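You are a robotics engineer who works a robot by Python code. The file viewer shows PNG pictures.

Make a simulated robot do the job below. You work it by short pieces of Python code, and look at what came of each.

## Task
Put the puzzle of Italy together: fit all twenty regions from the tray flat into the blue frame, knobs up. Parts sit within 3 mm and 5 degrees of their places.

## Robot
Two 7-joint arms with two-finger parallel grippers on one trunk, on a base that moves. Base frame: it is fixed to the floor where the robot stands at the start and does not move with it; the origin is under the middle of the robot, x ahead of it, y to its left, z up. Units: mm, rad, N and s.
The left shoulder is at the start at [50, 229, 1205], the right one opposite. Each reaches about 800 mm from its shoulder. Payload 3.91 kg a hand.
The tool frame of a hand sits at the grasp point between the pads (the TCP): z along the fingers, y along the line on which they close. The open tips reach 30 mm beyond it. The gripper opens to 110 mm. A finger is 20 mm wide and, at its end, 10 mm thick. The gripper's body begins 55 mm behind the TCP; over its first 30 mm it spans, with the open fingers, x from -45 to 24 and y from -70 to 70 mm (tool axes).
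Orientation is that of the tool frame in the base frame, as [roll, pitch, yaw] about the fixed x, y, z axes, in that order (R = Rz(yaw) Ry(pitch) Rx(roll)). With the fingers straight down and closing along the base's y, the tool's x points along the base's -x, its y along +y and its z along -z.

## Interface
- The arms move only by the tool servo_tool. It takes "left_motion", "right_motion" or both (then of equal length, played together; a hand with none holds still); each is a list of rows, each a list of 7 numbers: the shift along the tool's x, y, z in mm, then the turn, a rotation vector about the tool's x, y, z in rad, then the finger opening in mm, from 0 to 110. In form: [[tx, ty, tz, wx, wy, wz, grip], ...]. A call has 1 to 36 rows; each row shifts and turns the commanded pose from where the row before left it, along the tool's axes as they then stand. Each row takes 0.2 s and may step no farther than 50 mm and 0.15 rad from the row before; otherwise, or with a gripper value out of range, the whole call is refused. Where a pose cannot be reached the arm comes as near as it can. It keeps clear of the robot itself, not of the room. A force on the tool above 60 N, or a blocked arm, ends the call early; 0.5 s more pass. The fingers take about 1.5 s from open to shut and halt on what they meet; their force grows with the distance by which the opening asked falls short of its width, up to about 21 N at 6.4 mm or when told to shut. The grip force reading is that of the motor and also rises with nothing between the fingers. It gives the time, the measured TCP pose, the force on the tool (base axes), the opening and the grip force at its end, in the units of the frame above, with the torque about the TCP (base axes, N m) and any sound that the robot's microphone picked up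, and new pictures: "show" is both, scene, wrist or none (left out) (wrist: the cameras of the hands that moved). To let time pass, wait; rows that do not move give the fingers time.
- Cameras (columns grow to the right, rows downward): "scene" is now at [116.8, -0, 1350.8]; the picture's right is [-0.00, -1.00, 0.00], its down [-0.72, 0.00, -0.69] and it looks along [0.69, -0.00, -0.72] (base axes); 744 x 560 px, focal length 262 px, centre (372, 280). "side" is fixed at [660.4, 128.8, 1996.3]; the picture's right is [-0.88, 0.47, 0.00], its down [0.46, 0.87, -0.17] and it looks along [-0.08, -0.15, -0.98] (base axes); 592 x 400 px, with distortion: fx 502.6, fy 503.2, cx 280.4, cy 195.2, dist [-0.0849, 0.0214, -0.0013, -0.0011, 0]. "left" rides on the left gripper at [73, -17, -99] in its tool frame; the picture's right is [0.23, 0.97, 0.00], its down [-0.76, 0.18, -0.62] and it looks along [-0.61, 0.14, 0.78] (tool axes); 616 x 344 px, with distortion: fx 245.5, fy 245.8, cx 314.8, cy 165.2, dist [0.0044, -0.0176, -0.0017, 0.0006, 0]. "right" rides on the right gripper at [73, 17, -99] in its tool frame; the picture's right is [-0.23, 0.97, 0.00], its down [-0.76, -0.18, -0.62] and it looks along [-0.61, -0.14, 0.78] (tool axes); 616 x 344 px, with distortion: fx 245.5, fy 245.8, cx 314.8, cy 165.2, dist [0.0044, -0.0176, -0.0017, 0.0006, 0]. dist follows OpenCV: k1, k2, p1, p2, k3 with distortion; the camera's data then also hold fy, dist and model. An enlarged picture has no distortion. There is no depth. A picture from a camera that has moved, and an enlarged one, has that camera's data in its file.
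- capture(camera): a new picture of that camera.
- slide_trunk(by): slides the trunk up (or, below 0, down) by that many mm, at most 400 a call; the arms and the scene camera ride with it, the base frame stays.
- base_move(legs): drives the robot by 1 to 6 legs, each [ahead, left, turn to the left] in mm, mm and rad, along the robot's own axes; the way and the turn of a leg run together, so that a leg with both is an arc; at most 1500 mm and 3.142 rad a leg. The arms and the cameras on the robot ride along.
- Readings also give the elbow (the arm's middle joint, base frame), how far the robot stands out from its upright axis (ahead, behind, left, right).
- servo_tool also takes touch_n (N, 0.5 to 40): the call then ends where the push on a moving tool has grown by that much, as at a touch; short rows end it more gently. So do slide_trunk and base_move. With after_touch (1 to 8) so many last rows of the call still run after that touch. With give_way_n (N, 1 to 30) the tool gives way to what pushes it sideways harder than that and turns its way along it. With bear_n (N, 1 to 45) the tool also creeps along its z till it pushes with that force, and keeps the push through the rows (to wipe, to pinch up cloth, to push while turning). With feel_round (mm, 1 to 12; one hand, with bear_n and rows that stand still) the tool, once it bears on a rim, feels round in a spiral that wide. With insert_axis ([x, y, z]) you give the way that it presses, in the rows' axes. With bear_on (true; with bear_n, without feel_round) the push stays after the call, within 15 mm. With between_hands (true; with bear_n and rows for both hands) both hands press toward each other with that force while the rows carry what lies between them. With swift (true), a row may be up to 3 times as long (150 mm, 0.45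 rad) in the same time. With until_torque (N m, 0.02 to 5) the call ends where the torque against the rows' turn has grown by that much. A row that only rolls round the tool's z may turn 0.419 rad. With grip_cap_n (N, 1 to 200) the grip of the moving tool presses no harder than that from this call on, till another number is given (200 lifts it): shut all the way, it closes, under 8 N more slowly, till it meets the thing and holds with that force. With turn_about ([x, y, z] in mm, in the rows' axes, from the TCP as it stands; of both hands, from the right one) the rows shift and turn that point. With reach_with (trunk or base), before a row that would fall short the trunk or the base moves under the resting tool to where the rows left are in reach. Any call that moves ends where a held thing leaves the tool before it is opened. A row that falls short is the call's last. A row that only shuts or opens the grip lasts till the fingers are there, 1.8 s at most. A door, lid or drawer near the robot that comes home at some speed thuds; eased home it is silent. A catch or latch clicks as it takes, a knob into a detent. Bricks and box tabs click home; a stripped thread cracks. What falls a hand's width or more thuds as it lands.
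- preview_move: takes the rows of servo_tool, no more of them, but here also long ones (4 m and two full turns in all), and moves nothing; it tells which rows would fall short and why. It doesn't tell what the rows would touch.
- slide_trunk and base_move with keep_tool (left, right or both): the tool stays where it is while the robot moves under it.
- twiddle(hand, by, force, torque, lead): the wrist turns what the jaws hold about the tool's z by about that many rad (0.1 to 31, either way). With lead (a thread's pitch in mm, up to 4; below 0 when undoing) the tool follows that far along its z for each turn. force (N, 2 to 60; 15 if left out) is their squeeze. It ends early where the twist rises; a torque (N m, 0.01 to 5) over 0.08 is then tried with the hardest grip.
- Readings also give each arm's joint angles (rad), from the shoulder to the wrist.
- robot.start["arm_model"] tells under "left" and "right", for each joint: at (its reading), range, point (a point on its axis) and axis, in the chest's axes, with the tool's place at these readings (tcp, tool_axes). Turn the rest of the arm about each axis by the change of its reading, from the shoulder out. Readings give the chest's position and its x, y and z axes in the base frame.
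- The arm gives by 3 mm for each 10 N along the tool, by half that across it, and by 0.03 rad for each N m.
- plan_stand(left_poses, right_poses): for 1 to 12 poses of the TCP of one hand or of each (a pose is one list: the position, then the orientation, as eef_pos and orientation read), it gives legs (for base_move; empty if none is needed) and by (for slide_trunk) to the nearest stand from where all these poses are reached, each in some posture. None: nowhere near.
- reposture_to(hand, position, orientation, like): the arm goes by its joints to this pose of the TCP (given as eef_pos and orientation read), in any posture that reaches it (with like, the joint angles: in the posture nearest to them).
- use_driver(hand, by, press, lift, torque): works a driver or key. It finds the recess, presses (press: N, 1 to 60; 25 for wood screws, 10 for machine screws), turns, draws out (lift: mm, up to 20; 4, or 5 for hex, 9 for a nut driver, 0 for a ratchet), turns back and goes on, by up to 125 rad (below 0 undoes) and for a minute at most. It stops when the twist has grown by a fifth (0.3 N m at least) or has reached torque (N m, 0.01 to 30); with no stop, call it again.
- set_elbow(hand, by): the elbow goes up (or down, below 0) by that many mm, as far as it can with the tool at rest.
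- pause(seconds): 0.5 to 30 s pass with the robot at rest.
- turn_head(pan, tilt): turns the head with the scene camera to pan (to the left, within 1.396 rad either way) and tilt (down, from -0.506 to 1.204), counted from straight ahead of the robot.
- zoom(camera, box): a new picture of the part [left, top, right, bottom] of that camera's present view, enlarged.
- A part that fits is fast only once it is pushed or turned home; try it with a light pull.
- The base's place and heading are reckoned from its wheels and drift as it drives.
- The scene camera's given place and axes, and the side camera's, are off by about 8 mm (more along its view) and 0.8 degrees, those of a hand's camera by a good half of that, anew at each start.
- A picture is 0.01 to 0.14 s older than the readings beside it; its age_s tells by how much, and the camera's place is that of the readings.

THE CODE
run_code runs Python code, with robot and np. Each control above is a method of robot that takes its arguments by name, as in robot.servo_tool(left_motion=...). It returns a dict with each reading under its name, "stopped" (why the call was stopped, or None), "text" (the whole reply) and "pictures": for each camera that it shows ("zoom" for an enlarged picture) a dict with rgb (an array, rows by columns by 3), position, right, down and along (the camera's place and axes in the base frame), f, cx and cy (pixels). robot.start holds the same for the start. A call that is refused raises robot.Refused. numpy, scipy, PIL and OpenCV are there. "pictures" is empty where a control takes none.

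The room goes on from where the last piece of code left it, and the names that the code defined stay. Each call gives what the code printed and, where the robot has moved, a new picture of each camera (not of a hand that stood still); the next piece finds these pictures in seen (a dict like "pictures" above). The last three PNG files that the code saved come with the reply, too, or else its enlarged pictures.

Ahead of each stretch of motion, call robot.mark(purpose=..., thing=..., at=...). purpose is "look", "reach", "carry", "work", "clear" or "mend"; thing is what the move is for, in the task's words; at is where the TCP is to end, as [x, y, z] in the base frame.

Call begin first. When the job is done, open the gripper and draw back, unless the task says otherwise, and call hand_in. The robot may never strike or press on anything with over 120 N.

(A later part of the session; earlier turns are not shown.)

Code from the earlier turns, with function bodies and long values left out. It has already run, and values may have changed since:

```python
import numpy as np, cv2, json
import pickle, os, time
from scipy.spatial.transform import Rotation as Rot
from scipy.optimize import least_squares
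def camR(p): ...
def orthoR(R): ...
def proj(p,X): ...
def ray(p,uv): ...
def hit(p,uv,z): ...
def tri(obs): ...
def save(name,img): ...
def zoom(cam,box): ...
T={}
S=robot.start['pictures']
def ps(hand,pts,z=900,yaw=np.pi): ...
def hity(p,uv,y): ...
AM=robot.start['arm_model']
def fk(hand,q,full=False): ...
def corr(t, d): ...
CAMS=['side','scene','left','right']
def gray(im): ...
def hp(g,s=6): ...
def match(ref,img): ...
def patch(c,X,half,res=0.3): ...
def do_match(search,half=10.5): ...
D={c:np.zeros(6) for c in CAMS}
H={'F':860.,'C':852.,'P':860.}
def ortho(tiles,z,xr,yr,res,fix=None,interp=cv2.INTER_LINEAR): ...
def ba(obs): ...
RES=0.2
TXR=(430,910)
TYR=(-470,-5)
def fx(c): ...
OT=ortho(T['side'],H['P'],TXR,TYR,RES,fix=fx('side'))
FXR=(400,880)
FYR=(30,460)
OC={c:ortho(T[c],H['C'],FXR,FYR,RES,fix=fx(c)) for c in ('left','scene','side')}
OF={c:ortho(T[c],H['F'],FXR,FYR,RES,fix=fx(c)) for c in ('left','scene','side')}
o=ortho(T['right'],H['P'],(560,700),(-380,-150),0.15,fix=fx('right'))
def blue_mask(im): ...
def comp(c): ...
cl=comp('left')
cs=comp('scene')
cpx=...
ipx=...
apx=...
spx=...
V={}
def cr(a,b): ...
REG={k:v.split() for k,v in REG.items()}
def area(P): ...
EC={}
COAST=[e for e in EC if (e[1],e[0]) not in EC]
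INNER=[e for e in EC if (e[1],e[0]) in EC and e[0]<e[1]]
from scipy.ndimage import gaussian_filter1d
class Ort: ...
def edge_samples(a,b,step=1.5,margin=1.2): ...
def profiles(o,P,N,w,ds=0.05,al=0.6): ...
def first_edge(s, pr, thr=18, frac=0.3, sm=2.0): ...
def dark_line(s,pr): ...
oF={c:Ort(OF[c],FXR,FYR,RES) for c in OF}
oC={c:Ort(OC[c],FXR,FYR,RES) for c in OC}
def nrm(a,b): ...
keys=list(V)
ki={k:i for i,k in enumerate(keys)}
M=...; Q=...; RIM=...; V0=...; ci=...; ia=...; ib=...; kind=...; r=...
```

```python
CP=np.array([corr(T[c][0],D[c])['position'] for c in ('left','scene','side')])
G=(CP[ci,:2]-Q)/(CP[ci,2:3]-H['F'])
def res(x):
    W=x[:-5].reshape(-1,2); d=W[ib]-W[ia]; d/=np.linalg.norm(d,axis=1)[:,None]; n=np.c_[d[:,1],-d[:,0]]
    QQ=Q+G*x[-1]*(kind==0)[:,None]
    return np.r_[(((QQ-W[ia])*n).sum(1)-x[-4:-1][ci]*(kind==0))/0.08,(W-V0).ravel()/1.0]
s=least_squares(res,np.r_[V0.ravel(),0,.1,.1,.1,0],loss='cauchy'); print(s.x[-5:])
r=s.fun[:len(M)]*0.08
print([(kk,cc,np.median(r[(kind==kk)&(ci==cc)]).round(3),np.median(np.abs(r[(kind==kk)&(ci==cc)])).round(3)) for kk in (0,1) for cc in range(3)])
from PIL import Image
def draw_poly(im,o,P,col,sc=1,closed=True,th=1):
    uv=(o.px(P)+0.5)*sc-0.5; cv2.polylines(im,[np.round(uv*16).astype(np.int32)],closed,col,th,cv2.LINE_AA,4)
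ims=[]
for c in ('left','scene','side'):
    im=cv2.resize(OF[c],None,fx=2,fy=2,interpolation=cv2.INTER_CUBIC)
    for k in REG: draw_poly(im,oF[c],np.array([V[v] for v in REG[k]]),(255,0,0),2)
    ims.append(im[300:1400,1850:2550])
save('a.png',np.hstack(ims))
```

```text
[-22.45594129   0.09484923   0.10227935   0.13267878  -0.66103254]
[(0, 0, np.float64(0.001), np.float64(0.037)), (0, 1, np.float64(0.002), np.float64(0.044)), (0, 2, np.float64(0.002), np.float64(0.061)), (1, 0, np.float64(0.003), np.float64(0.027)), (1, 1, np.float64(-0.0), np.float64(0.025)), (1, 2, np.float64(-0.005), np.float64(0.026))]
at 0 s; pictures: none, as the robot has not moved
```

View /workdir/runs/start0/a.png

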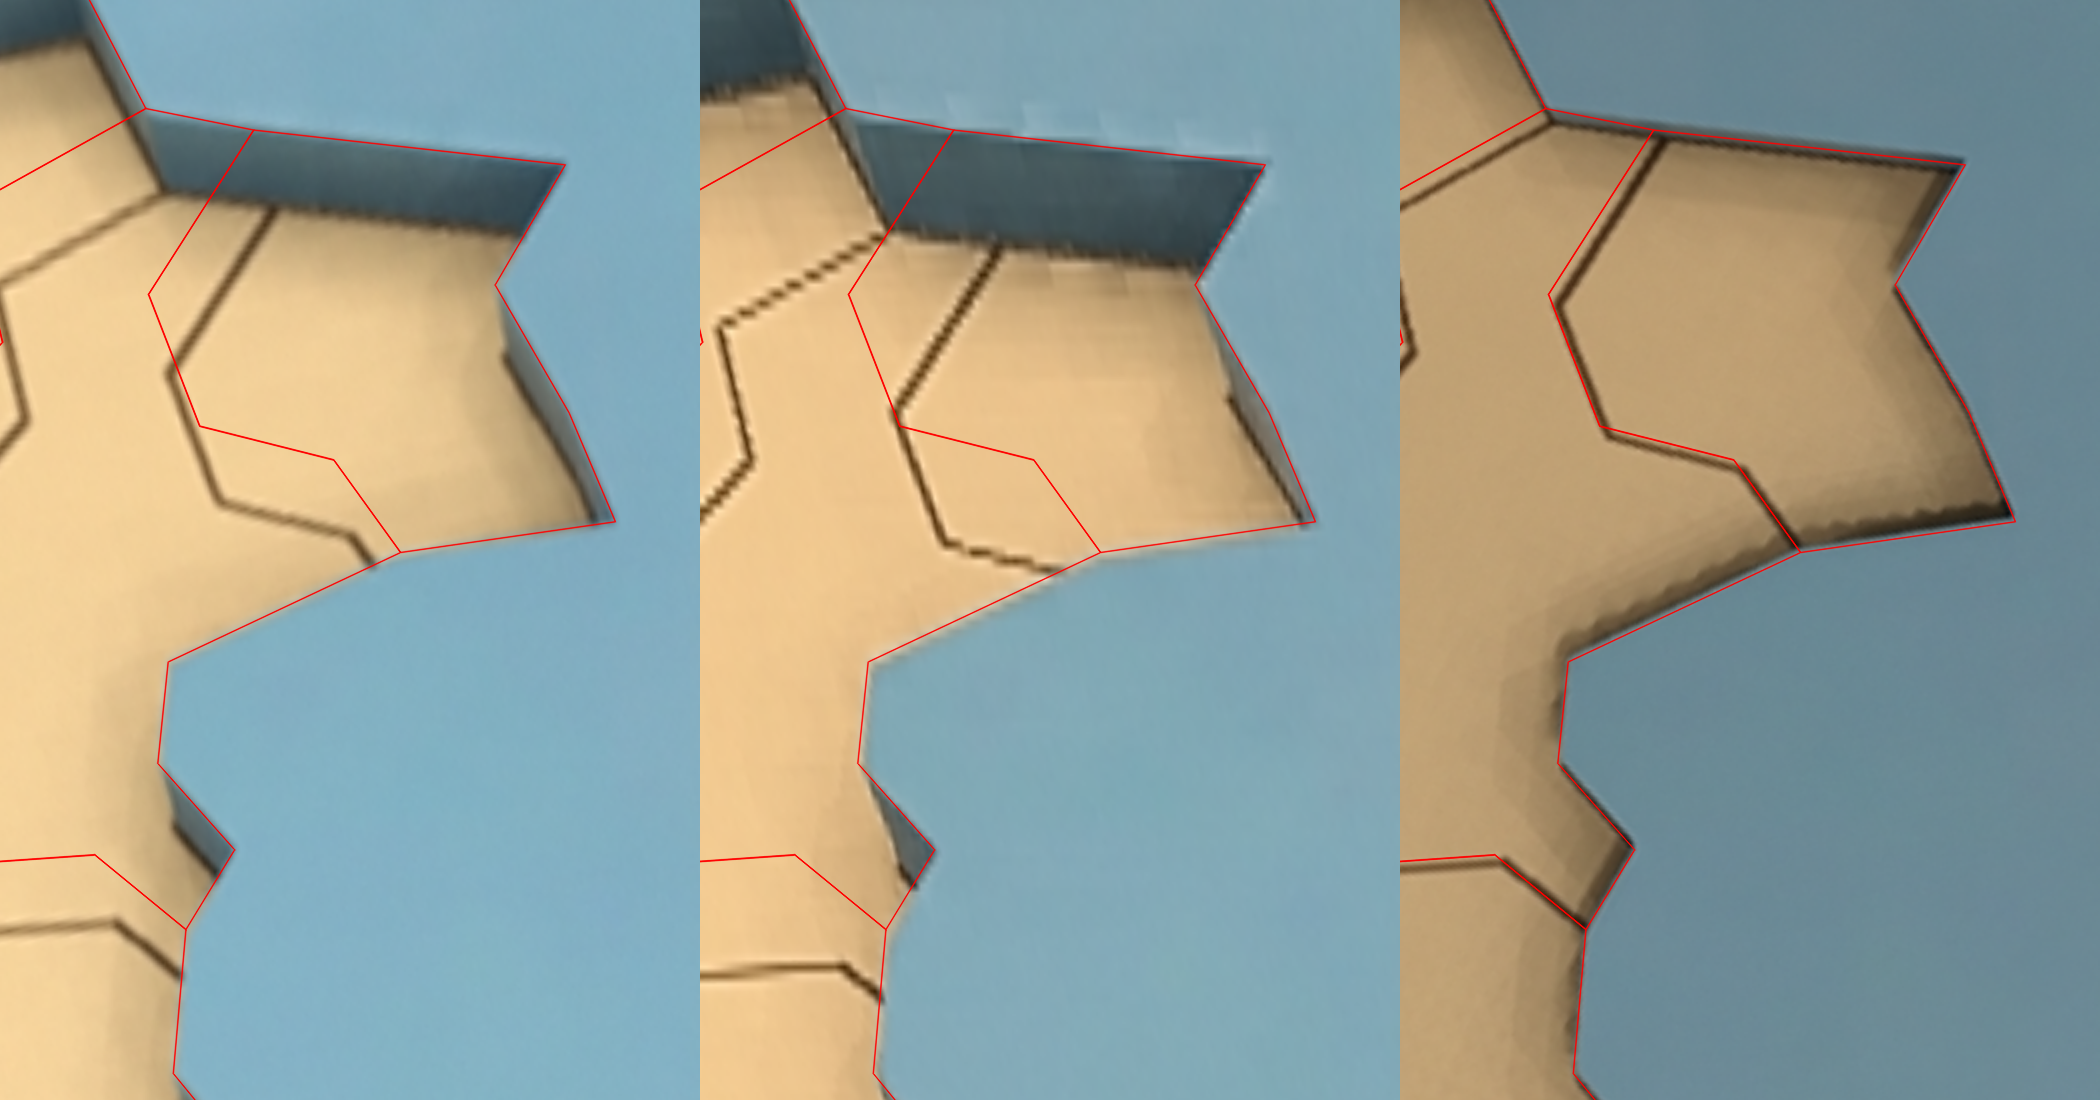

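```python
for k,w in zip(keys,s.x[:-5].reshape(-1,2)): V[k]=w
ZF=H['F']+s.x[-1]; RIM=0.1
POLY={k:np.array([V[v] for v in REG[k]]) for k in REG}
def inset(P,c):
    n=len(P); N=np.array([nrm(P[i],P[(i+1)%n]) for i in range(n)]); Np=np.roll(N,1,0)
    return P-c*(N+Np)/(1+(N*Np).sum(1))[:,None]
tp={'Marche':[(37,148),(85,155),(118,227),(99,299),(51,296),(42,248),(56,203),(32,168)],
'Emilia':[(194,176),(230,156),(281,160),(399,107),(425,125),(430,154),(483,187),(452,221),(414,223),(390,199),(327,229),(264,217),(242,222),(202,219),(193,202)],
'Piemonte':[(550,71),(589,67),(617,87),(663,90),(667,112),(702,107),(728,82),(747,88),(730,114),(724,162),(747,194),(746,230),(717,266),(683,264),(660,239),(623,254),(624,215),(603,211),(622,143),(576,129),(555,103)],
'Trentino':[(835,73),(877,94),(897,81),(969,95),(971,136),(922,141),(917,174),(840,203),(804,174),(830,121),(824,104)],
'Puglia':[(238,394),(262,392),(289,378),(328,440),(316,456),(284,451),(281,634),(253,702),(219,707),(223,680),(241,651),(232,590),(216,575),(235,550),(231,515),(245,476),(225,454),(220,422)],
'Liguria':[(542,297),(503,358),(492,385),(506,408),(531,441),(531,489),(504,479),(488,440),(462,416),(457,368),(463,344),(493,309)],
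'Sardegna':[(625,380),(664,377),(710,400),(799,519),(768,539),(777,577),(739,588),(692,526),(647,489),(612,482),(594,458),(622,440)],
'Aosta':[(807,353),(846,411),(824,443),(787,419),(771,380)],
'Veneto':[(923,316),(958,319),(956,345),(1020,390),(1054,377),(1083,414),(1083,438),(1039,420),(1007,440),(1004,475),(989,491),(950,441),(921,445),(906,465),(885,459),(902,435),(884,379)],
'Friuli':[(394,550),(426,548),(461,584),(436,650),(413,627),(350,641),(353,593),(380,580)],
'Abruzzo':[(708,638),(756,663),(812,669),(808,697),(787,707),(785,739),(717,741),(694,712),(691,684)],
'Calabria':[(899,617),(930,648),(984,633),(1022,661),(1012,707),(1038,731),(1053,795),(1034,814),(998,783),(980,724),(879,681),(899,652),(890,635)],
'Campania':[(76,757),(97,753),(125,783),(164,797),(163,836),(174,853),(147,871),(143,926),(120,938),(97,926),(90,894),(104,855),(71,803)],
'Lombardia':[(236,756),(250,744),(316,755),(323,730),(356,744),(409,693),(410,761),(388,804),(389,846),(411,861),(400,887),(372,906),(355,890),(315,905),(283,893),(308,870),(245,845),(259,817),(258,789),(234,777)],
'Sicilia':[(474,657),(513,648),(550,676),(556,715),(677,794),(598,830),(577,873),(543,888),(517,848),(520,804),(468,690)],
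'Molise':[(824,772),(846,782),(878,767),(900,790),(876,837),(833,838),(799,817),(801,790)],
'Basilicata':[(596,966),(617,954),(652,968),(697,969),(717,994),(714,1023),(697,1040),(695,1060),(666,1073),(643,1059),(643,1028),(598,1003)],
'Toscana':[(716,889),(801,909),(862,889),(884,913),(925,917),(933,937),(922,1048),(905,1074),(877,1073),(815,1027),(765,948)],
'Umbria':[(1015,939),(1094,942),(1095,982),(1060,1010),(1045,1037),(986,1006)],
'Lazio':[(186,1061),(254,1070),(264,1003),(286,1004),(289,1036),(315,1061),(385,1057),(406,1075),(404,1106),(361,1135),(260,1130),(189,1119),(192,1094)]}
from scipy.spatial import cKDTree
def dens(P,st=0.5):
    out=[]
    for a,b in zip(P,np.roll(P,-1,0)):
        n=max(int(np.linalg.norm(b-a)/st),1); out.append(a+np.arange(n)[:,None]/n*(b-a))
    return np.vstack(out)
def cen(P):
    c=P[:,0]*np.roll(P[:,1],-1)-P[:,1]*np.roll(P[:,0],-1); return ((P+np.roll(P,-1,0))*c[:,None]).sum(0)/(3*c.sum())
def R2(a): return np.array([[np.cos(a),-np.sin(a)],[np.sin(a),np.cos(a)]])
CEN={k:cen(POLY[k]) for k in POLY}; LOC={k:POLY[k]-CEN[k] for k in POLY}
TRAY={}
for k,l in tp.items():
    P=np.array([[910-0.4*v,-5-0.4*u] for u,v in l]); c=cen(P); tr=cKDTree(dens(P,0.3)); A=dens(inset(LOC[k],0.7),1.0)
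    sc=[(tr.query(A@R2(a).T+c)[0].mean(),a) for a in np.radians(np.arange(-180,180,1.0))]
    e,a=min(sc); s_=least_squares(lambda x:tr.query(A@R2(x[2]).T+x[:2])[0],np.r_[c,a],loss='soft_l1')
    TRAY[k]=s_.x; print(k,s_.x[:2].round(1),np.degrees(s_.x[2]).round(1),np.abs(s_.fun).mean().round(2),'area ratio',round(abs(area(P))/area(LOC[k]),3))
```

```text
Marche [819.5 -35. ] -36.6 0.28 area ratio 0.91
Emilia [ 838.2 -140.9] 17.5 0.24 area ratio 0.936
Piemonte [ 844.3 -270.1] 62.3 0.37 area ratio 0.956
Trentino [ 856.3 -357.7] -23.4 0.38 area ratio 0.932
Puglia [ 699.7 -109.1] -64.2 0.28 area ratio 0.913
Liguria [ 753.7 -203.5] 75.4 0.34 area ratio 0.896
Sardegna [ 720.2 -284.7] 40.4 0.33 area ratio 0.95
Aosta [ 750.3 -328.4] 113.2 0.4 area ratio 0.866
Veneto [ 749.  -391.8] -79.6 0.3 area ratio 0.935
Friuli [ 670.6 -167.5] -104.2 0.37 area ratio 0.888
Abruzzo [ 632.  -303.1] 31.8 0.26 area ratio 0.92
Calabria [ 628.8 -396. ] 48.1 0.42 area ratio 0.924
Campania [573.9 -52.4] -40.2 0.65 area ratio 0.871
Lombardia [ 586.3 -138.1] 83.6 0.35 area ratio 0.941
Sicilia [ 603.2 -226.3] -47.1 0.28 area ratio 0.945
Molise [ 588.4 -344.4] -20.4 0.29 area ratio 0.92
Basilicata [ 507.3 -268.6] 21.3 0.65 area ratio 0.939
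Toscana [ 521.6 -345.1] 11.3 0.44 area ratio 0.956
Umbria [ 517.7 -422.1] -72.4 0.53 area ratio 0.957
Lazio [ 474.9 -122.9] 34.5 0.33 area ratio 0.937
at 0 s; pictures: none, as the robot has not moved
```

```python
ZP=H['P']-0.5
OTs={c:Ort(ortho(T[c],ZP,TXR,TYR,RES,fix=fx(c)),TXR,TYR,RES) for c in CAMS}
def place(L,x): return L@R2(x[2]).T+x[:2]
def poly_samples(L,step=1.5,margin=1.2):
    P=[];N=[];E=[]
    for i,(a,b) in enumerate(zip(L,np.roll(L,-1,0))):
        t=edge_samples(a,b,step,margin); P.append(a+t[:,None]*(b-a)); N.append(np.tile(nrm(a,b),(len(t),1))); E+= [i]*len(t)
    return np.vstack(P),np.vstack(N),np.array(E)
def fit_piece(k,x,o,c0=0.7,ws=(1.5,0.9,0.7),freec=True):
    x=np.array(x,float); c=c0
    for w in ws:
        P,N,E=poly_samples(inset(LOC[k],c)); Pw=place(P,x); Nw=N@R2(x[2]).T
        s,pr=profiles(o,Pw,Nw,w); d=first_edge(s,pr); m=np.isfinite(d); Q=Pw[m]+d[m,None]*Nw[m]
        f=lambda y:((Q-place(P[m],y))*(N[m]@R2(y[2]).T)).sum(1)+(y[3] if freec else 0)
        r=least_squares(f,np.r_[x,0],loss='cauchy',f_scale=0.1); x=r.x[:3]; c=c+(r.x[3] if freec else 0)
    return x,c,r.fun,E[m],len(P)
im=OTs['side'].im.astype(np.uint8).copy()
CL={}
for k in TRAY:
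    x,c,r,E,n=fit_piece(k,TRAY[k],OTs['side']); TRAY[k]=x; CL[k]=c
    bad=[(int(e),round(float(np.median(r[E==e])),2)) for e in np.unique(E) if abs(np.median(r[E==e]))>0.2]
    print(k,x[:2].round(2),np.degrees(x[2]).round(2),'inset',round(c,2),'mad',np.median(np.abs(r)).round(3),len(r),n,bad)
    draw_poly(im,OTs['side'],place(inset(LOC[k],c),x),(0,255,255))
save('t1.png',im[:1300]); save('t2.png',im[1100:])
```

```text
Marche [819.67 -34.77] -38.17 inset 0.97 mad 0.046 98 98 [(8, 0.36)]
Emilia [ 838.59 -141.29] 17.51 inset 0.61 mad 0.05 170 170 []
Piemonte [ 844.67 -270.59] 62.12 inset 0.62 mad 0.072 185 185 [(1, -0.24), (4, -0.5), (18, -0.33), (19, -0.25)]
Trentino [ 856.44 -358.33] -23.4 inset 0.68 mad 0.053 121 121 []
Puglia [ 700.05 -109.24] -64.4 inset 0.66 mad 0.041 199 199 [(9, -0.35)]
Liguria [ 753.55 -203.55] 75.21 inset 0.94 mad 0.055 116 119 [(3, 0.22), (10, 0.2)]
Sardegna [ 720.15 -284.83] 40.28 inset 0.7 mad 0.063 160 160 [(9, 0.25)]
Aosta [ 750.79 -328.57] 110.9 inset 0.57 mad 0.052 59 59 []
Veneto [ 748.85 -392.1 ] -79.62 inset 0.53 mad 0.042 168 168 []
Friuli [ 670.19 -167.86] -104.31 inset 1.05 mad 0.055 86 86 [(0, 0.29)]
Abruzzo [ 631.83 -303.64] 31.95 inset 0.62 mad 0.089 90 90 [(1, -0.2)]
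Calabria [ 628.44 -396.74] 47.73 inset 0.76 mad 0.046 151 151 [(0, 0.24)]
Campania [573.79 -52.14] -39.78 inset 0.87 mad 0.055 117 117 []
Lombardia [ 586.31 -138.23] 83.56 inset 0.79 mad 0.054 186 186 [(18, -0.22)]
Sicilia [ 602.82 -226.51] -47.38 inset 0.74 mad 0.044 172 172 [(4, -0.22)]
Molise [ 587.98 -344.99] -19.54 inset 0.54 mad 0.039 65 65 [(0, 0.21)]
Basilicata [ 506.69 -268.91] 21.72 inset 0.94 mad 0.094 89 89 [(6, 0.31), (7, 0.56), (9, 0.54)]
Toscana [ 521.73 -345.3 ] 10.43 inset 0.64 mad 0.048 161 161 []
Umbria [ 516.92 -422.66] -70.87 inset 0.58 mad 0.032 80 80 []
Lazio [ 474.74 -123.28] 34.45 inset 0.73 mad 0.053 154 154 [(3, -0.21), (5, 0.22)]
at 0 s; pictures: none, as the robot has not moved
```

```python
def crop(o,k,x,c,half=45,sc=1,im=None):
    im=o.im.astype(np.uint8).copy(); draw_poly(im,o,place(inset(LOC[k],c),x),(0,255,255))
    im=cv2.copyMakeBorder(im,400,400,400,400,cv2.BORDER_CONSTANT)
    u,v=(o.px(x[:2])+400).astype(int); h=int(half/o.res); return im[v-h:v+h,u-h:u+h]
rows=[]
for ks in (['Marche','Friuli','Basilicata','Liguria'],['Piemonte','Abruzzo','Campania','Umbria']):
    for c in ('side','scene'):
        rows.append(np.hstack([crop(OTs[c],k,TRAY[k],CL[k],42) for k in ks]))
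save('t1.png',np.vstack(rows))
```

```text
at 0 s; pictures: t1.png
```

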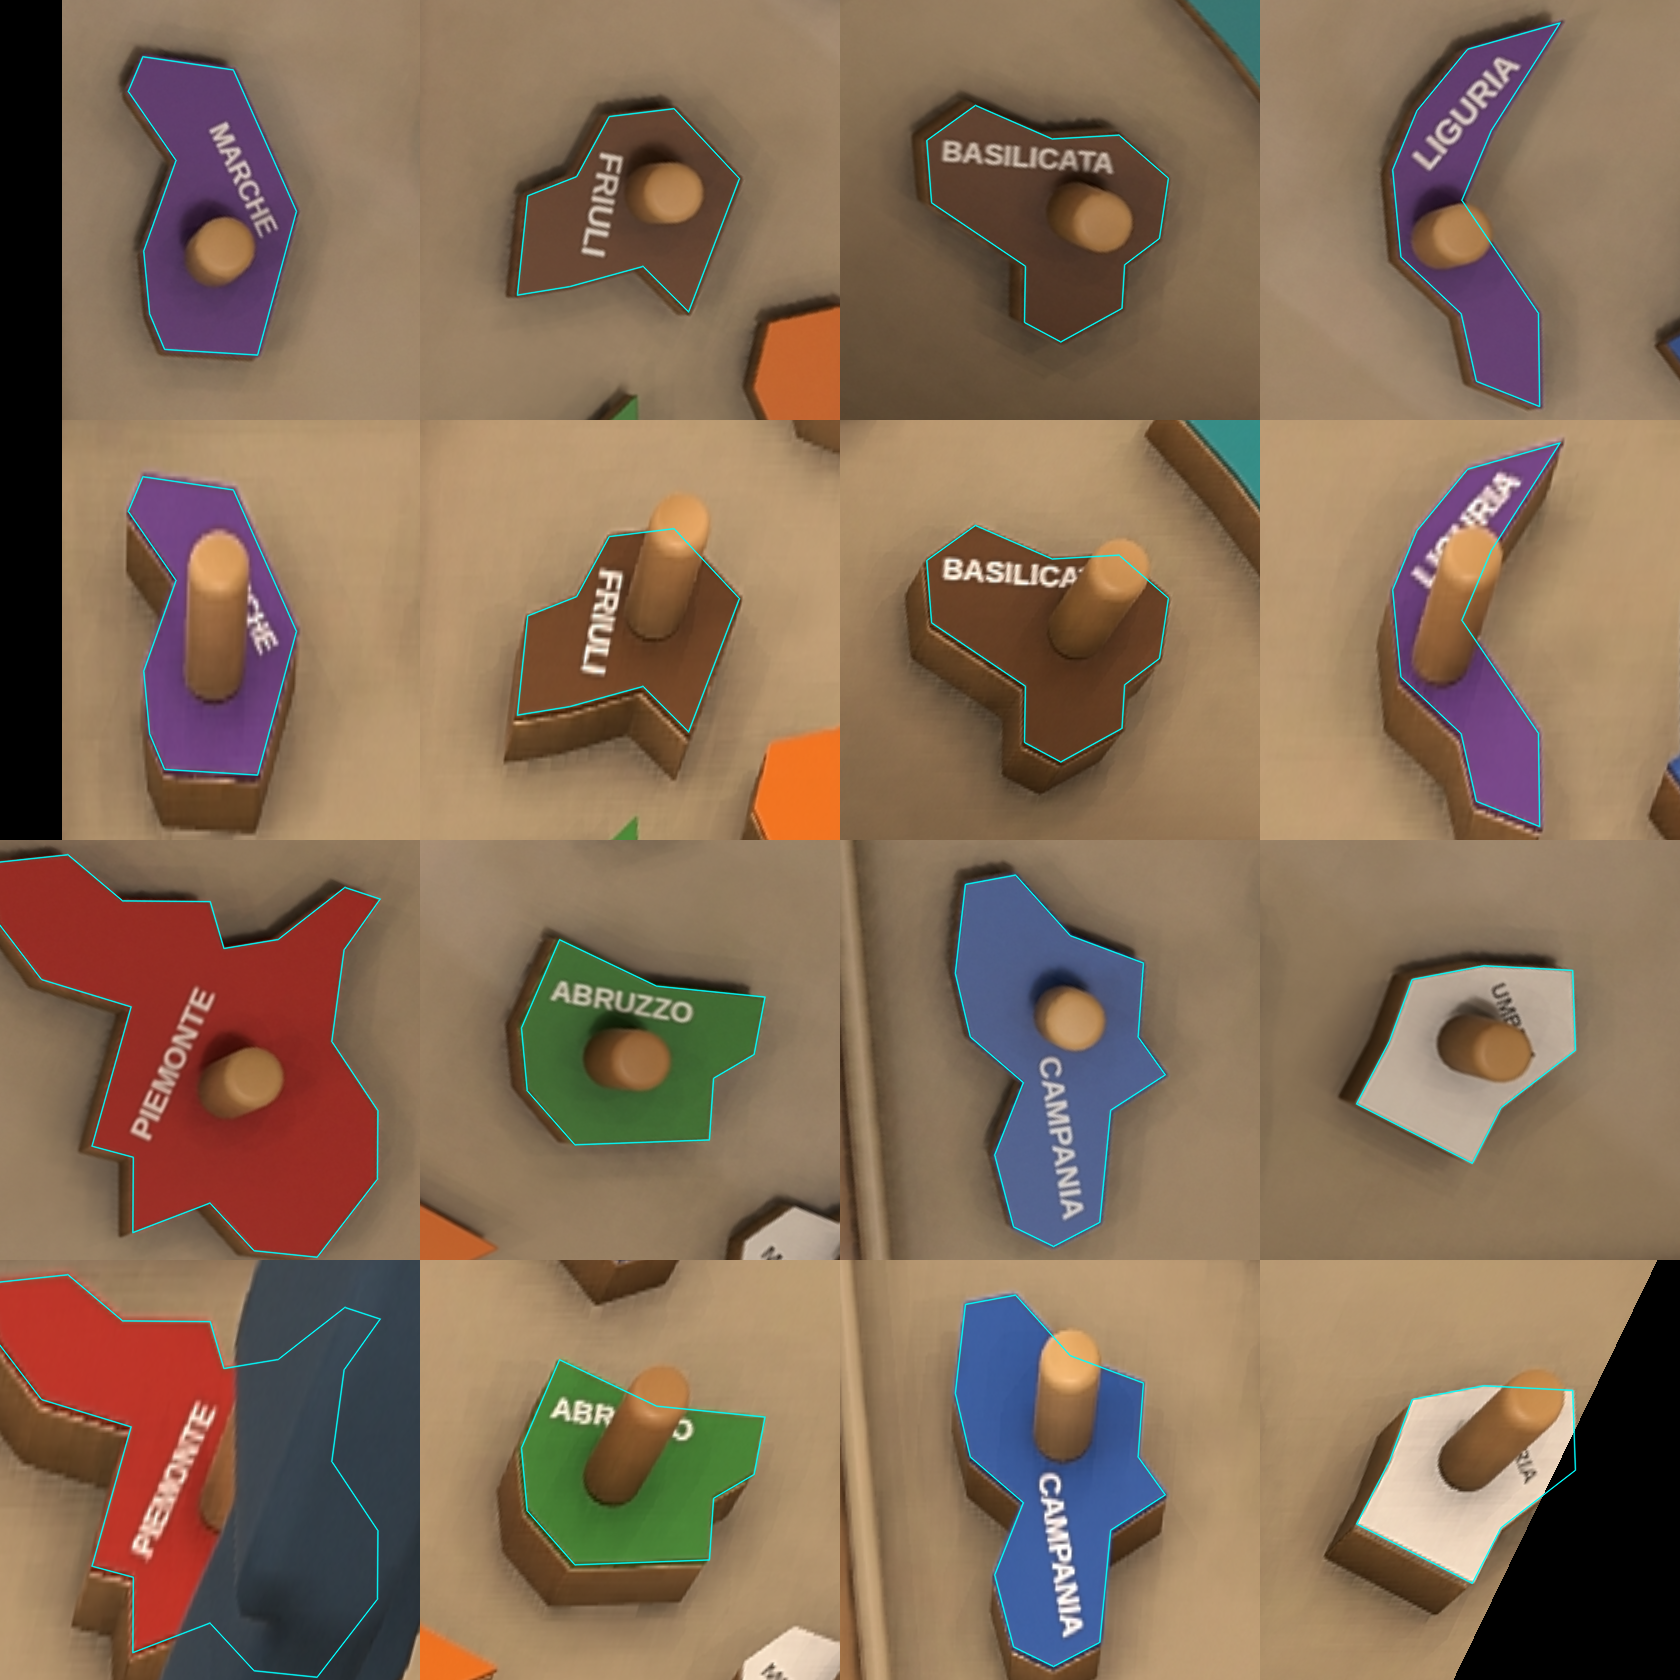

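```python
ktop={'Marche':(81,245),'Emilia':(397,151),'Piemonte':(683,178),'Trentino':(888,136),'Puglia':(265,423),'Liguria':(490,402),'Sardegna':(687,440),'Aosta':(816,387),'Veneto':(956,391),'Friuli':(428,591),'Abruzzo':(750,700),'Calabria':(992,679),'Campania':(129,825),'Lombardia':(335,816),'Sicilia':(579,790),'Molise':(874,811),'Basilicata':(684,1014),'Toscana':(875,977),'Umbria':(1058,983),'Lazio':(296,1098)}
CPOS={c:corr(T[c][0],D[c])['position'] for c in CAMS}
def knob_sil(K,r,h,C,z0):
    # silhouette on the plane z0 : base circle + projected top circle
    sc=(C[2]-z0)/(C[2]-z0-h); K2=C[:2]+(K-C[:2])*sc; u=(K2-K)/np.linalg.norm(K2-K); a0=np.arctan2(u[1],u[0])
    an=a0+np.radians(np.arange(-80,81,16)); N1=np.c_[np.cos(an),np.sin(an)]
    v=np.array([-u[1],u[0]]); t=np.linspace(0.1,0.9,6)[:,None]
    P=[K2+r*sc*N1,K-r*N1]; N=[N1,-N1]
    for sg in (1,-1):
        P.append((1-t)*(K+sg*r*v)+t*(K2+sg*r*sc*v)); N.append(np.tile(sg*v,(6,1)))
    return np.vstack(P),np.vstack(N)
KN={}
hk,rk=16.,6.
for k,(u,v) in ktop.items():
    p=np.array([910-0.4*v,-5-0.4*u]); C=CPOS['side']; KN[k]=C[:2]+(p-C[:2])*(C[2]-ZP-hk)/(C[2]-ZP)
names=list(KN)
for w in (1.6,1.0,0.8):
    ob=[]
    for j,k in enumerate(names):
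        for c in CAMS:
            P,N=knob_sil(KN[k],rk,hk,CPOS[c],ZP); s,pr=profiles(OTs[c],P,N,w,al=0.3); d=first_edge(s,pr,frac=0.6)
            inn=pr[:,0]; ok=np.isfinite(d)&(inn[:,0]>inn[:,2]*1.3)&(inn[:,1]>inn[:,2])
            if ok.sum()>15: ob.append((j,c,ok,(P+d[:,None]*N)[ok]))
    def f(x):
        out=[]
        for j,c,ok,Q in ob:
            P,N=knob_sil(x[2+2*j:4+2*j],x[0],x[1],CPOS[c],ZP); out.append(((Q-P[ok])*N[ok]).sum(1))
        return np.concatenate(out)
    r=least_squares(f,np.r_[rk,hk,np.concatenate([KN[k] for k in names])],loss='cauchy',f_scale=0.15)
    rk,hk=r.x[:2]
    for j,k in enumerate(names): KN[k]=r.x[2+2*j:4+2*j]
    print(rk,hk,np.median(np.abs(r.fun)),len(ob))
KL={k:R2(-TRAY[k][2])@(KN[k]-TRAY[k][:2]) for k in names}   # knob in the piece's own axes
KT={k:CEN[k]+KL[k] for k in names}
for k in names:
    dd=sorted((np.linalg.norm(KT[k]-KT[j]),j) for j in names if j!=k)[:3]
    print(k,'tray',KN[k].round(1),'place',KT[k].round(1),'turn',round(-np.degrees(TRAY[k][2])),'off',np.linalg.norm(KL[k]).round(1),'far',np.linalg.norm(LOC[k]-KL[k],axis=1).max().round(),[(round(a),b) for a,b in dd])
ims=[]
for c in ('side','scene','left'):
    im=OTs[c].im.astype(np.uint8).copy()
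    for k in names:
        P,N=knob_sil(KN[k],rk,hk,CPOS[c],ZP)
        for u,v in OTs[c].px(P): cv2.circle(im,(int(round(u)),int(round(v))),1,(0,255,255),-1)
    ims.append(im[700:1300,700:2300])
save('t1.png',np.vstack(ims))
```

```text
5.853584902729521 15.036576096824454 0.12131156682219364 66
5.871462568613397 14.98537973872545 0.1111367791471886 66
5.871263182229055 14.985536038225513 0.10628331676981001 66
Marche tray [810.6 -35.4] place [690.9 221.6] turn 38 off 9.1 far 44.0 [(30, 'Umbria'), (40, 'Abruzzo'), (54, 'Lazio')]
Emilia tray [ 847.3 -160.6] place [746.5 275.4] turn -18 off 21.2 far 81.0 [(38, 'Veneto'), (53, 'Toscana'), (72, 'Umbria')]
Piemonte tray [ 837.1 -273.7] place [755.7 403.3] turn -62 off 8.2 far 67.0 [(33, 'Liguria'), (34, 'Aosta'), (71, 'Lombardia')]
Trentino tray [ 853.4 -354.8] place [821.9 296.4] turn 23 off 4.6 far 43.0 [(42, 'Veneto'), (55, 'Lombardia'), (55, 'Friuli')]
Puglia tray [ 739.7 -108.8] place [622.2 147. ] turn 64 off 39.7 far 115.0 [(27, 'Molise'), (31, 'Campania'), (50, 'Basilicata')]
Liguria tray [ 747.8 -197.5] place [733.6 378.6] turn -75 off 8.3 far 52.0 [(33, 'Piemonte'), (65, 'Aosta'), (68, 'Lombardia')]
Sardegna tray [ 733.1 -275.1] place [567.3 347.8] turn -40 off 16.2 far 69.0 [(131, 'Lazio'), (141, 'Toscana'), (150, 'Umbria')]
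Aosta tray [ 754.2 -326.4] place [788.7 412.5] turn -111 off 4.1 far 24.0 [(34, 'Piemonte'), (65, 'Liguria'), (71, 'Lombardia')]
Veneto tray [ 752.7 -381.5] place [784.  278.8] turn 80 off 11.3 far 61.0 [(38, 'Emilia'), (42, 'Trentino'), (52, 'Friuli')]
Friuli tray [ 673.5 -172.3] place [820.7 241.5] turn 104 off 5.6 far 36.0 [(52, 'Veneto'), (55, 'Trentino'), (82, 'Emilia')]
Abruzzo tray [ 630.4 -299.9] place [653.9 205.3] turn -32 off 4.0 far 34.0 [(36, 'Lazio'), (40, 'Marche'), (41, 'Molise')]
Calabria tray [ 638.6 -395.8] place [528.2 106.2] turn -48 off 10.2 far 61.0 [(54, 'Basilicata'), (96, 'Campania'), (101, 'Sicilia')]
Campania tray [580.9 -54.4] place [600.3 169.1] turn 40 off 7.4 far 47.0 [(29, 'Molise'), (31, 'Puglia'), (52, 'Basilicata')]
Lombardia tray [ 584.8 -136. ] place [790.7 341.4] turn -84 off 2.7 far 60.0 [(55, 'Trentino'), (63, 'Veneto'), (68, 'Liguria')]
Sicilia tray [ 594.8 -232.6] place [453.5 173.8] turn 47 off 10.1 far 65.0 [(101, 'Calabria'), (137, 'Basilicata'), (147, 'Campania')]
Molise tray [ 586.4 -348.9] place [629.3 172.8] turn 20 off 4.2 far 25.0 [(27, 'Puglia'), (29, 'Campania'), (41, 'Abruzzo')]
Basilicata tray [ 506.5 -273.9] place [579.7 121.5] turn -22 off 5.0 far 34.0 [(50, 'Puglia'), (52, 'Campania'), (54, 'Calabria')]
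Toscana tray [ 520.4 -349.5] place [695.4 288.7] turn -10 off 4.4 far 67.0 [(42, 'Umbria'), (53, 'Emilia'), (67, 'Marche')]
Umbria tray [ 518.4 -421.8] place [679.9 249.2] turn 71 off 1.7 far 27.0 [(30, 'Marche'), (42, 'Lazio'), (42, 'Toscana')]
Lazio tray [ 473.5 -120.6] place [639.  237.7] turn -34 off 3.0 far 49.0 [(36, 'Abruzzo'), (42, 'Umbria'), (54, 'Marche')]
at 0 s; pictures: t1.png
```

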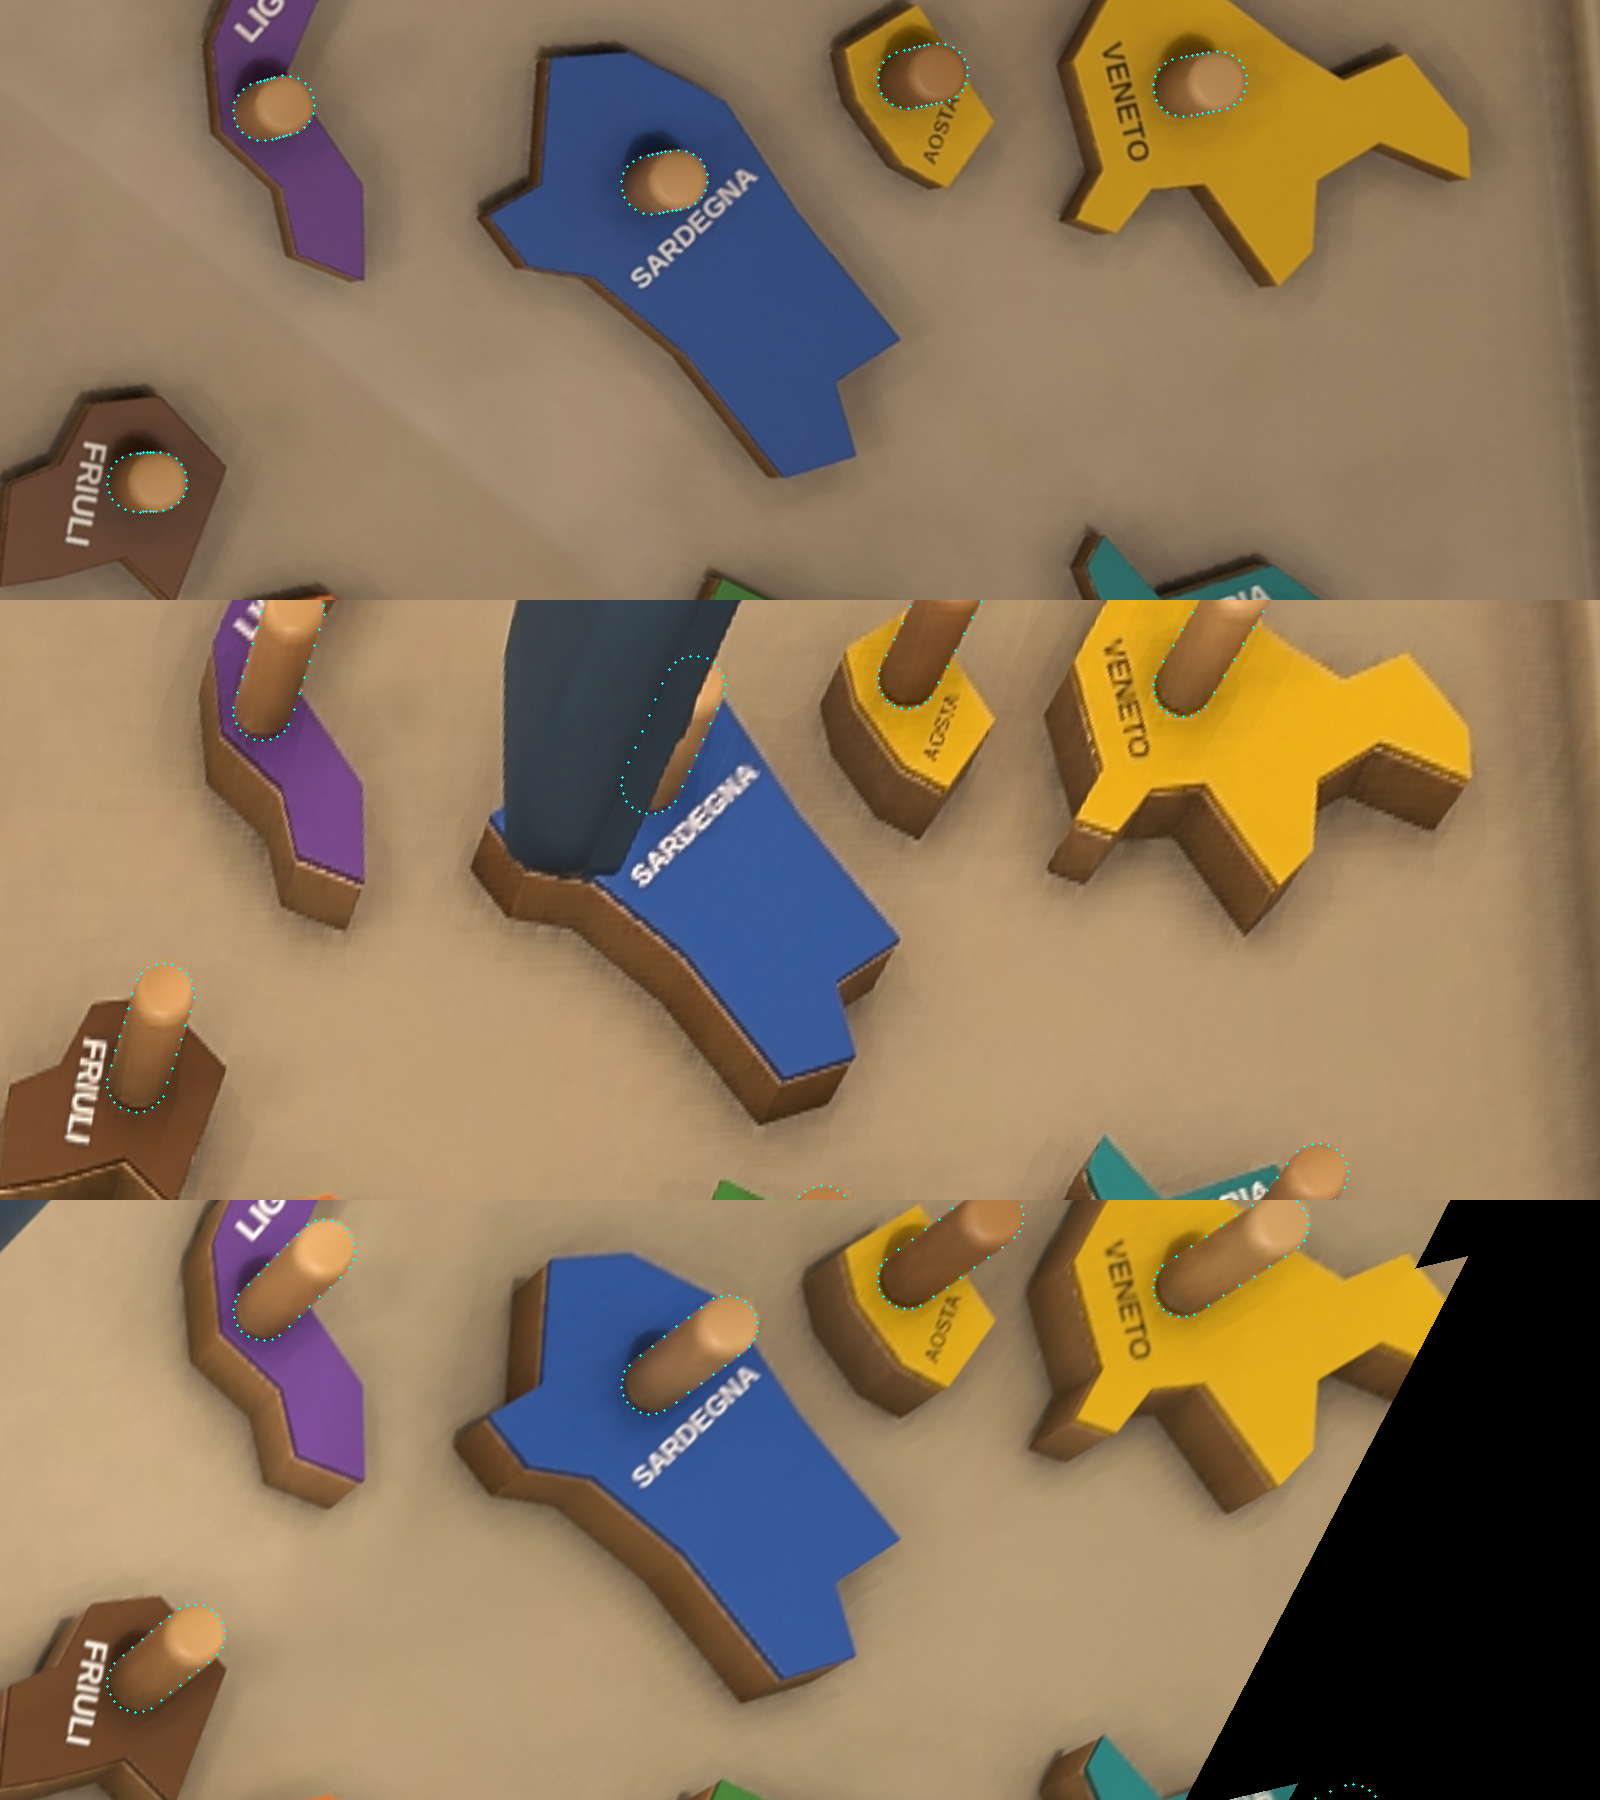

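```python
pickle.dump(dict(V=V,REG=REG,TRAY=TRAY,KN=KN,KL=KL,KT=KT,D=D,H=H,ZF=ZF,ZP=ZP),open('map.pkl','wb'))
def Tm(R,p): M=np.eye(4); M[:3,:3]=R; M[:3,3]=p; return M
def Rz(a): return Rot.from_euler('z',a).as_matrix()
def Ry(a): return Rot.from_euler('y',a).as_matrix()
def pose_of(r,h='right'): return Tm(Rot.from_euler('xyz',r[h+'_orientation']).as_matrix(),r[h+'_eef_pos'])
RDOWN=np.diag([-1.,1,-1])
def Rtool(psi,al): return Rz(psi)@RDOWN@Ry(-al)   # psi: azimuth in which the fingers lean / the camera looks; al>0: tips lean that way
print(Rtool(0,0.3).round(2))
def rows_of(P0,poses,grips):
    out=[];A=P0
    for B,g in zip(poses,grips):
        d=np.linalg.inv(A)@B; out.append([*map(float,d[:3,3]),*map(float,Rot.from_matrix(d[:3,:3]).as_rotvec()),float(g)]); A=B
    return out
P0=pose_of(robot.start)
def standT(x,y,th): return Tm(Rz(th),[x,y,0])
St=standT(80,120,np.radians(55)); Si=np.linalg.inv(St)
ps_=[Si@Tm(Rtool(np.radians(-20),0),[*KN['Toscana'],950]),Si@Tm(Rtool(np.radians(-20),0),[*KN['Toscana'],897]),Si@Tm(Rtool(np.radians(-30),0),[*KT['Toscana'],930])]
t0=time.time(); r=robot.preview_move(right_motion=rows_of(P0,ps_,[30]*3)); print(time.time()-t0); print(r)
cs=corr(T['scene'][0],D['scene']); S0=corr(S['scene'],D['scene']); S1=corr(S['side'],D['side'])
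print(tri([(S0,(126,367)),(S1,(469,358))]),tri([(S0,(599,328)),(S1,(233,13))]))
```

```text
[[-0.96  0.    0.3 ]
 [ 0.    1.    0.  ]
 [-0.3   0.   -0.96]]
0.5969634056091309
{'stopped': None, 'text': 'right hand would fall short: row 1, 2, 3 (row 1: joint 4 at its end (1 is at the shoulder); short by 530.0 mm and 0.96 rad; another posture of the arm reaches the last pose; with reach_with the robot looks for a place from which the rows are in reach)', 'right hand would fall short': 'row 1, 2, 3 (row 1: joint 4 at its end (1 is at the shoulder); short by 530.0 mm and 0.96 rad; another posture of the arm reaches the last pose; with reach_with the robot looks for a place from which the rows are in reach)', 'pictures': {}}
(array([358.10261289, 477.18343872, 850.01902761]), [0.15444154777889915, 0.1544415477788577]) (array([ 449.16218025, -513.11771346,  851.61598013]), [0.7444279991397778, 0.7444279991398347])
at 0 s; pictures: scene, side
```

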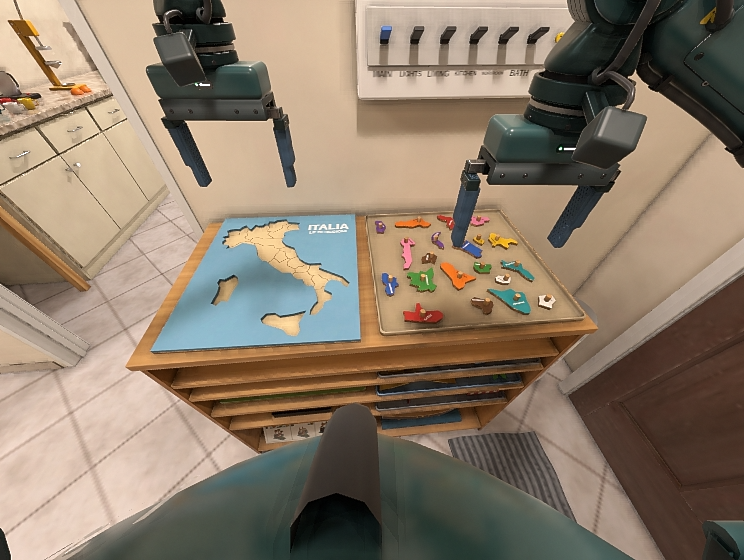

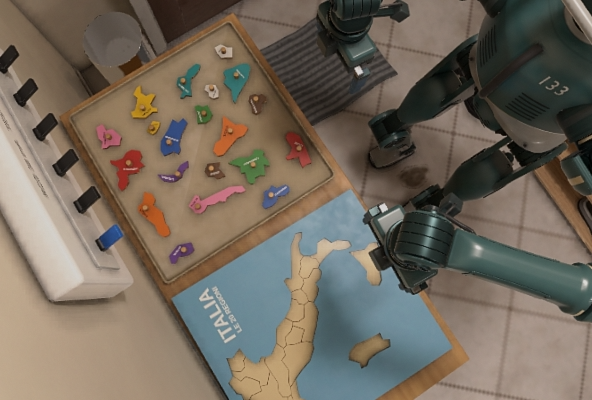

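```python
RNG=np.array(AM['right']['range'])
U=np.array([20.,0,-310]);Fv=np.array([-20.,0,-300]);Lu=np.linalg.norm(U);Lf=np.linalg.norm(Fv);A0=np.arctan2(20,310)+np.arctan2(20,300)
def ik_all(Tc,hand='right',phis=np.radians(np.arange(-180,180,6.))):
    # Tc tool pose in chest axes; returns q (n,7), elbow for all swivels & both wrist flips
    sg=-1 if hand=='right' else 1
    Sh=np.array([50,229*sg,0.]); W=Tc[:3,3]-190*Tc[:3,2]; w=W-Sh; d=np.linalg.norm(w)
    c=(d*d-Lu*Lu-Lf*Lf)/(2*Lu*Lf)
    if abs(c)>=1: return None,None
    q4=np.arccos(c)+A0; R4=Ry(-q4); w0=U+R4@Fv; e0=w0/d; n0=np.array([0,1.,0]); b0=np.cross(e0,n0)
    e=w/d; n=np.cross([0,0,1.],e); n/=np.linalg.norm(n); b=np.cross(e,n)
    nn=np.cos(phis)[:,None]*n+np.sin(phis)[:,None]*b; bb=np.cross(e,nn)
    Rs=np.einsum('i,j->ij',e,e0)[None]+nn[:,:,None]*n0[None,None,:]+bb[:,:,None]*b0[None,None,:]
    a=Rot.from_matrix(Rs).as_euler('YXZ'); el=Sh+Rs@U
    Rw=np.einsum('ji,nkj,kl->nil',R4,Rs,Tc[:3,:3]@RDOWN.T); z=Rot.from_matrix(Rw).as_euler('ZYZ')
    wrap=lambda x:(x+np.pi)%(2*np.pi)-np.pi
    out=[]
    for sf in (0,1):
        a1,a2,a3=(a[:,0],a[:,1],a[:,2]) if sf==0 else (a[:,0]+np.pi,np.pi-a[:,1],a[:,2]+np.pi)
        for wf in (0,1):
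            z1,z2,z3=(z[:,0],z[:,1],z[:,2]) if wf==0 else (z[:,0]+np.pi,-z[:,1],z[:,2]+np.pi)
            out.append(np.c_[(-a1+1.5)%(2*np.pi)-1.5,wrap(sg*a2),wrap(sg*a3),np.full(len(a1),q4),wrap(sg*z1),-z2,wrap(sg*z3)])
    return np.vstack(out),np.vstack([el]*4)
import warnings; warnings.filterwarnings('ignore')
q0=np.array(robot.start['right_joint angles']); Pq,Rq=fk('right',q0)
q,el=ik_all(Tm(Rq,Pq)); j=np.argmin(np.abs(q-q0).sum(1)); print(q[j].round(2),q0,el[j].round())
q0l=np.array(robot.start['left_joint angles']); Pq,Rq=fk('left',q0l)
q,el=ik_all(Tm(Rq,Pq),'left'); j=np.argmin(np.abs(q-q0l).sum(1)); print(q[j].round(2),q0l)
def margin(q): return np.minimum(q-RNG[:,0],RNG[:,1]-q)
def edge_x(y): return 358+(477-y)*(91/990)
# comfort map of the right arm, fingers down, wrist joint 7 ignored
for hz in (1205,1280):
    print('chest',hz)
    for az in range(-150,61,15):
        line=''
        for d in range(160,620,30):
            p=np.array([50+d*np.cos(np.radians(az)),-229+d*np.sin(np.radians(az)),898-hz])
            q,el=ik_all(Tm(RDOWN,p))
            if q is None: line+='   . '; continue
            m=margin(q)[:,:6].min(1); ok=((el[:,1]<-250)|(el[:,0]>230))&(q[:,5]>0)&(q[:,1]<1.57)
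            line+='%5.2f'%m[ok].max() if ok.any() else '   x '
        print('%4d'%az,line)
```

```text
[ 1.69  0.76 -1.18  1.97 -1.28  1.97 -1.85] [ 1.642  0.742 -1.114  1.97  -1.306  2.011 -1.841] [ 285. -429.   37.]
[ 2.34  0.53 -2.11  1.52 -0.92  1.53 -2.35] [ 2.321  0.534 -2.089  1.518 -0.941  1.541 -2.337]
chest 1205
-150 -0.10-0.01 0.08 0.18-0.15-0.09 0.34 0.28 0.37 0.27 0.32 0.31 0.25 0.19 0.09   . 
-135 -0.10-0.01 0.08 0.18 0.28 0.39 0.50 0.62 0.38 0.07 0.18 0.35 0.32 0.24 0.15   . 
-120 -0.10-0.01 0.08 0.18 0.28 0.39 0.50 0.62 0.74 0.87 0.86 0.70 0.22 0.34 0.32   . 
-105 -0.10-0.01 0.08 0.18 0.28 0.39 0.50 0.62 0.74 0.84 0.83 0.82 0.82 0.82 0.42   . 
 -90 -0.10-0.01 0.08 0.18 0.28 0.39 0.50 0.62 0.69 0.69 0.68 0.70 0.66 0.63 0.54   . 
 -75 -0.10-0.01 0.08 0.18 0.28 0.39 0.50 0.62 0.66 0.67 0.68 0.68 0.67 0.65 0.60   . 
 -60 -0.10-0.01 0.08 0.18 0.28 0.39 0.50 0.57 0.61 0.65 0.69 0.68 0.74 0.77 0.60   . 
 -45 -0.10-0.01 0.08 0.18 0.28 0.39 0.43 0.52 0.61 0.77 0.76 0.75 0.74 0.76 0.60   . 
 -30 -0.10-0.01 0.08 0.18 0.28 0.39 0.50 0.62 0.74 0.77 0.76 0.75 0.74 0.72 0.60   . 
 -15 -0.10-0.01 0.08 0.18 0.28 0.39 0.50 0.62 0.70 0.73 0.75 0.75 0.74 0.72 0.60   . 
   0 -0.10-0.01 0.08 0.18 0.28 0.39 0.50 0.62 0.69 0.70 0.72 0.73 0.74 0.72 0.60   . 
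  15 -0.10-0.01 0.08 0.18 0.28 0.39 0.50 0.62 0.69 0.69 0.70 0.71 0.69 0.61 0.46   . 
  30 -0.10-0.01 0.08 0.18 0.28 0.39 0.50 0.62 0.69 0.68 0.62 0.55 0.46 0.35 0.20   . 
  45 -0.10-0.01 0.08 0.18 0.28 0.39 0.50 0.56 0.52 0.45 0.38 0.30 0.21 0.10-0.05   . 
  60 -0.10-0.01 0.08 0.18 0.28 0.39 0.40 0.35 0.29 0.22 0.14 0.06-0.04-0.15-0.30   . 
chest 1280
-150  0.08 0.16 0.24 0.32 0.32 0.52 0.42 0.46 0.42 0.44 0.35 0.34 0.31 0.22 0.04   . 
-135  0.08 0.16 0.24 0.32 0.42 0.18 0.02 0.59 0.19 0.51 0.41 0.37 0.36 0.33 0.11   . 
-120  0.08 0.16 0.24 0.32 0.42 0.52 0.63 0.74 0.71 0.56 0.34 0.50 0.48 0.47 0.16   . 
-105  0.08 0.16 0.24 0.32 0.42 0.52 0.63 0.68 0.71 0.72 0.72 0.69 0.49 0.64 0.16   . 
 -90  0.08 0.16 0.24 0.32 0.42 0.52 0.55 0.56 0.56 0.54 0.51 0.54 0.51 0.57 0.16   . 
 -75  0.08 0.16 0.24 0.32 0.42 0.52 0.56 0.58 0.59 0.60 0.61 0.63 0.63 0.71 0.16   . 
 -60  0.08 0.16 0.24 0.32 0.39 0.44 0.50 0.52 0.58 0.62 0.67 1.04 0.97 0.71 0.16   . 
 -45  0.08 0.16 0.24 0.32 0.42 0.52 0.62 0.74 0.86 0.95 0.94 0.92 0.90 0.71 0.16   . 
 -30  0.08 0.16 0.24 0.32 0.42 0.52 0.63 0.74 0.86 0.87 0.87 0.86 0.85 0.71 0.16   . 
 -15  0.08 0.16 0.24 0.32 0.42 0.52 0.63 0.74 0.81 0.82 0.83 0.83 0.84 0.71 0.16   . 
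   0  0.08 0.16 0.24 0.32 0.42 0.52 0.63 0.74 0.80 0.80 0.80 0.80 0.79 0.71 0.16   . 
  15  0.08 0.16 0.24 0.32 0.42 0.52 0.63 0.72 0.74 0.76 0.77 0.74 0.65 0.52 0.16   . 
  30  0.08 0.16 0.24 0.32 0.42 0.52 0.63 0.72 0.72 0.66 0.59 0.51 0.41 0.28 0.00   . 
  45  0.08 0.16 0.24 0.32 0.42 0.52 0.62 0.58 0.52 0.44 0.36 0.27 0.17 0.04-0.24   . 
  60  0.08 0.16 0.24 0.32 0.42 0.49 0.43 0.38 0.31 0.23 0.15 0.05-0.05-0.19   x    .
at 0 s; pictures: none, as the robot has not moved
```

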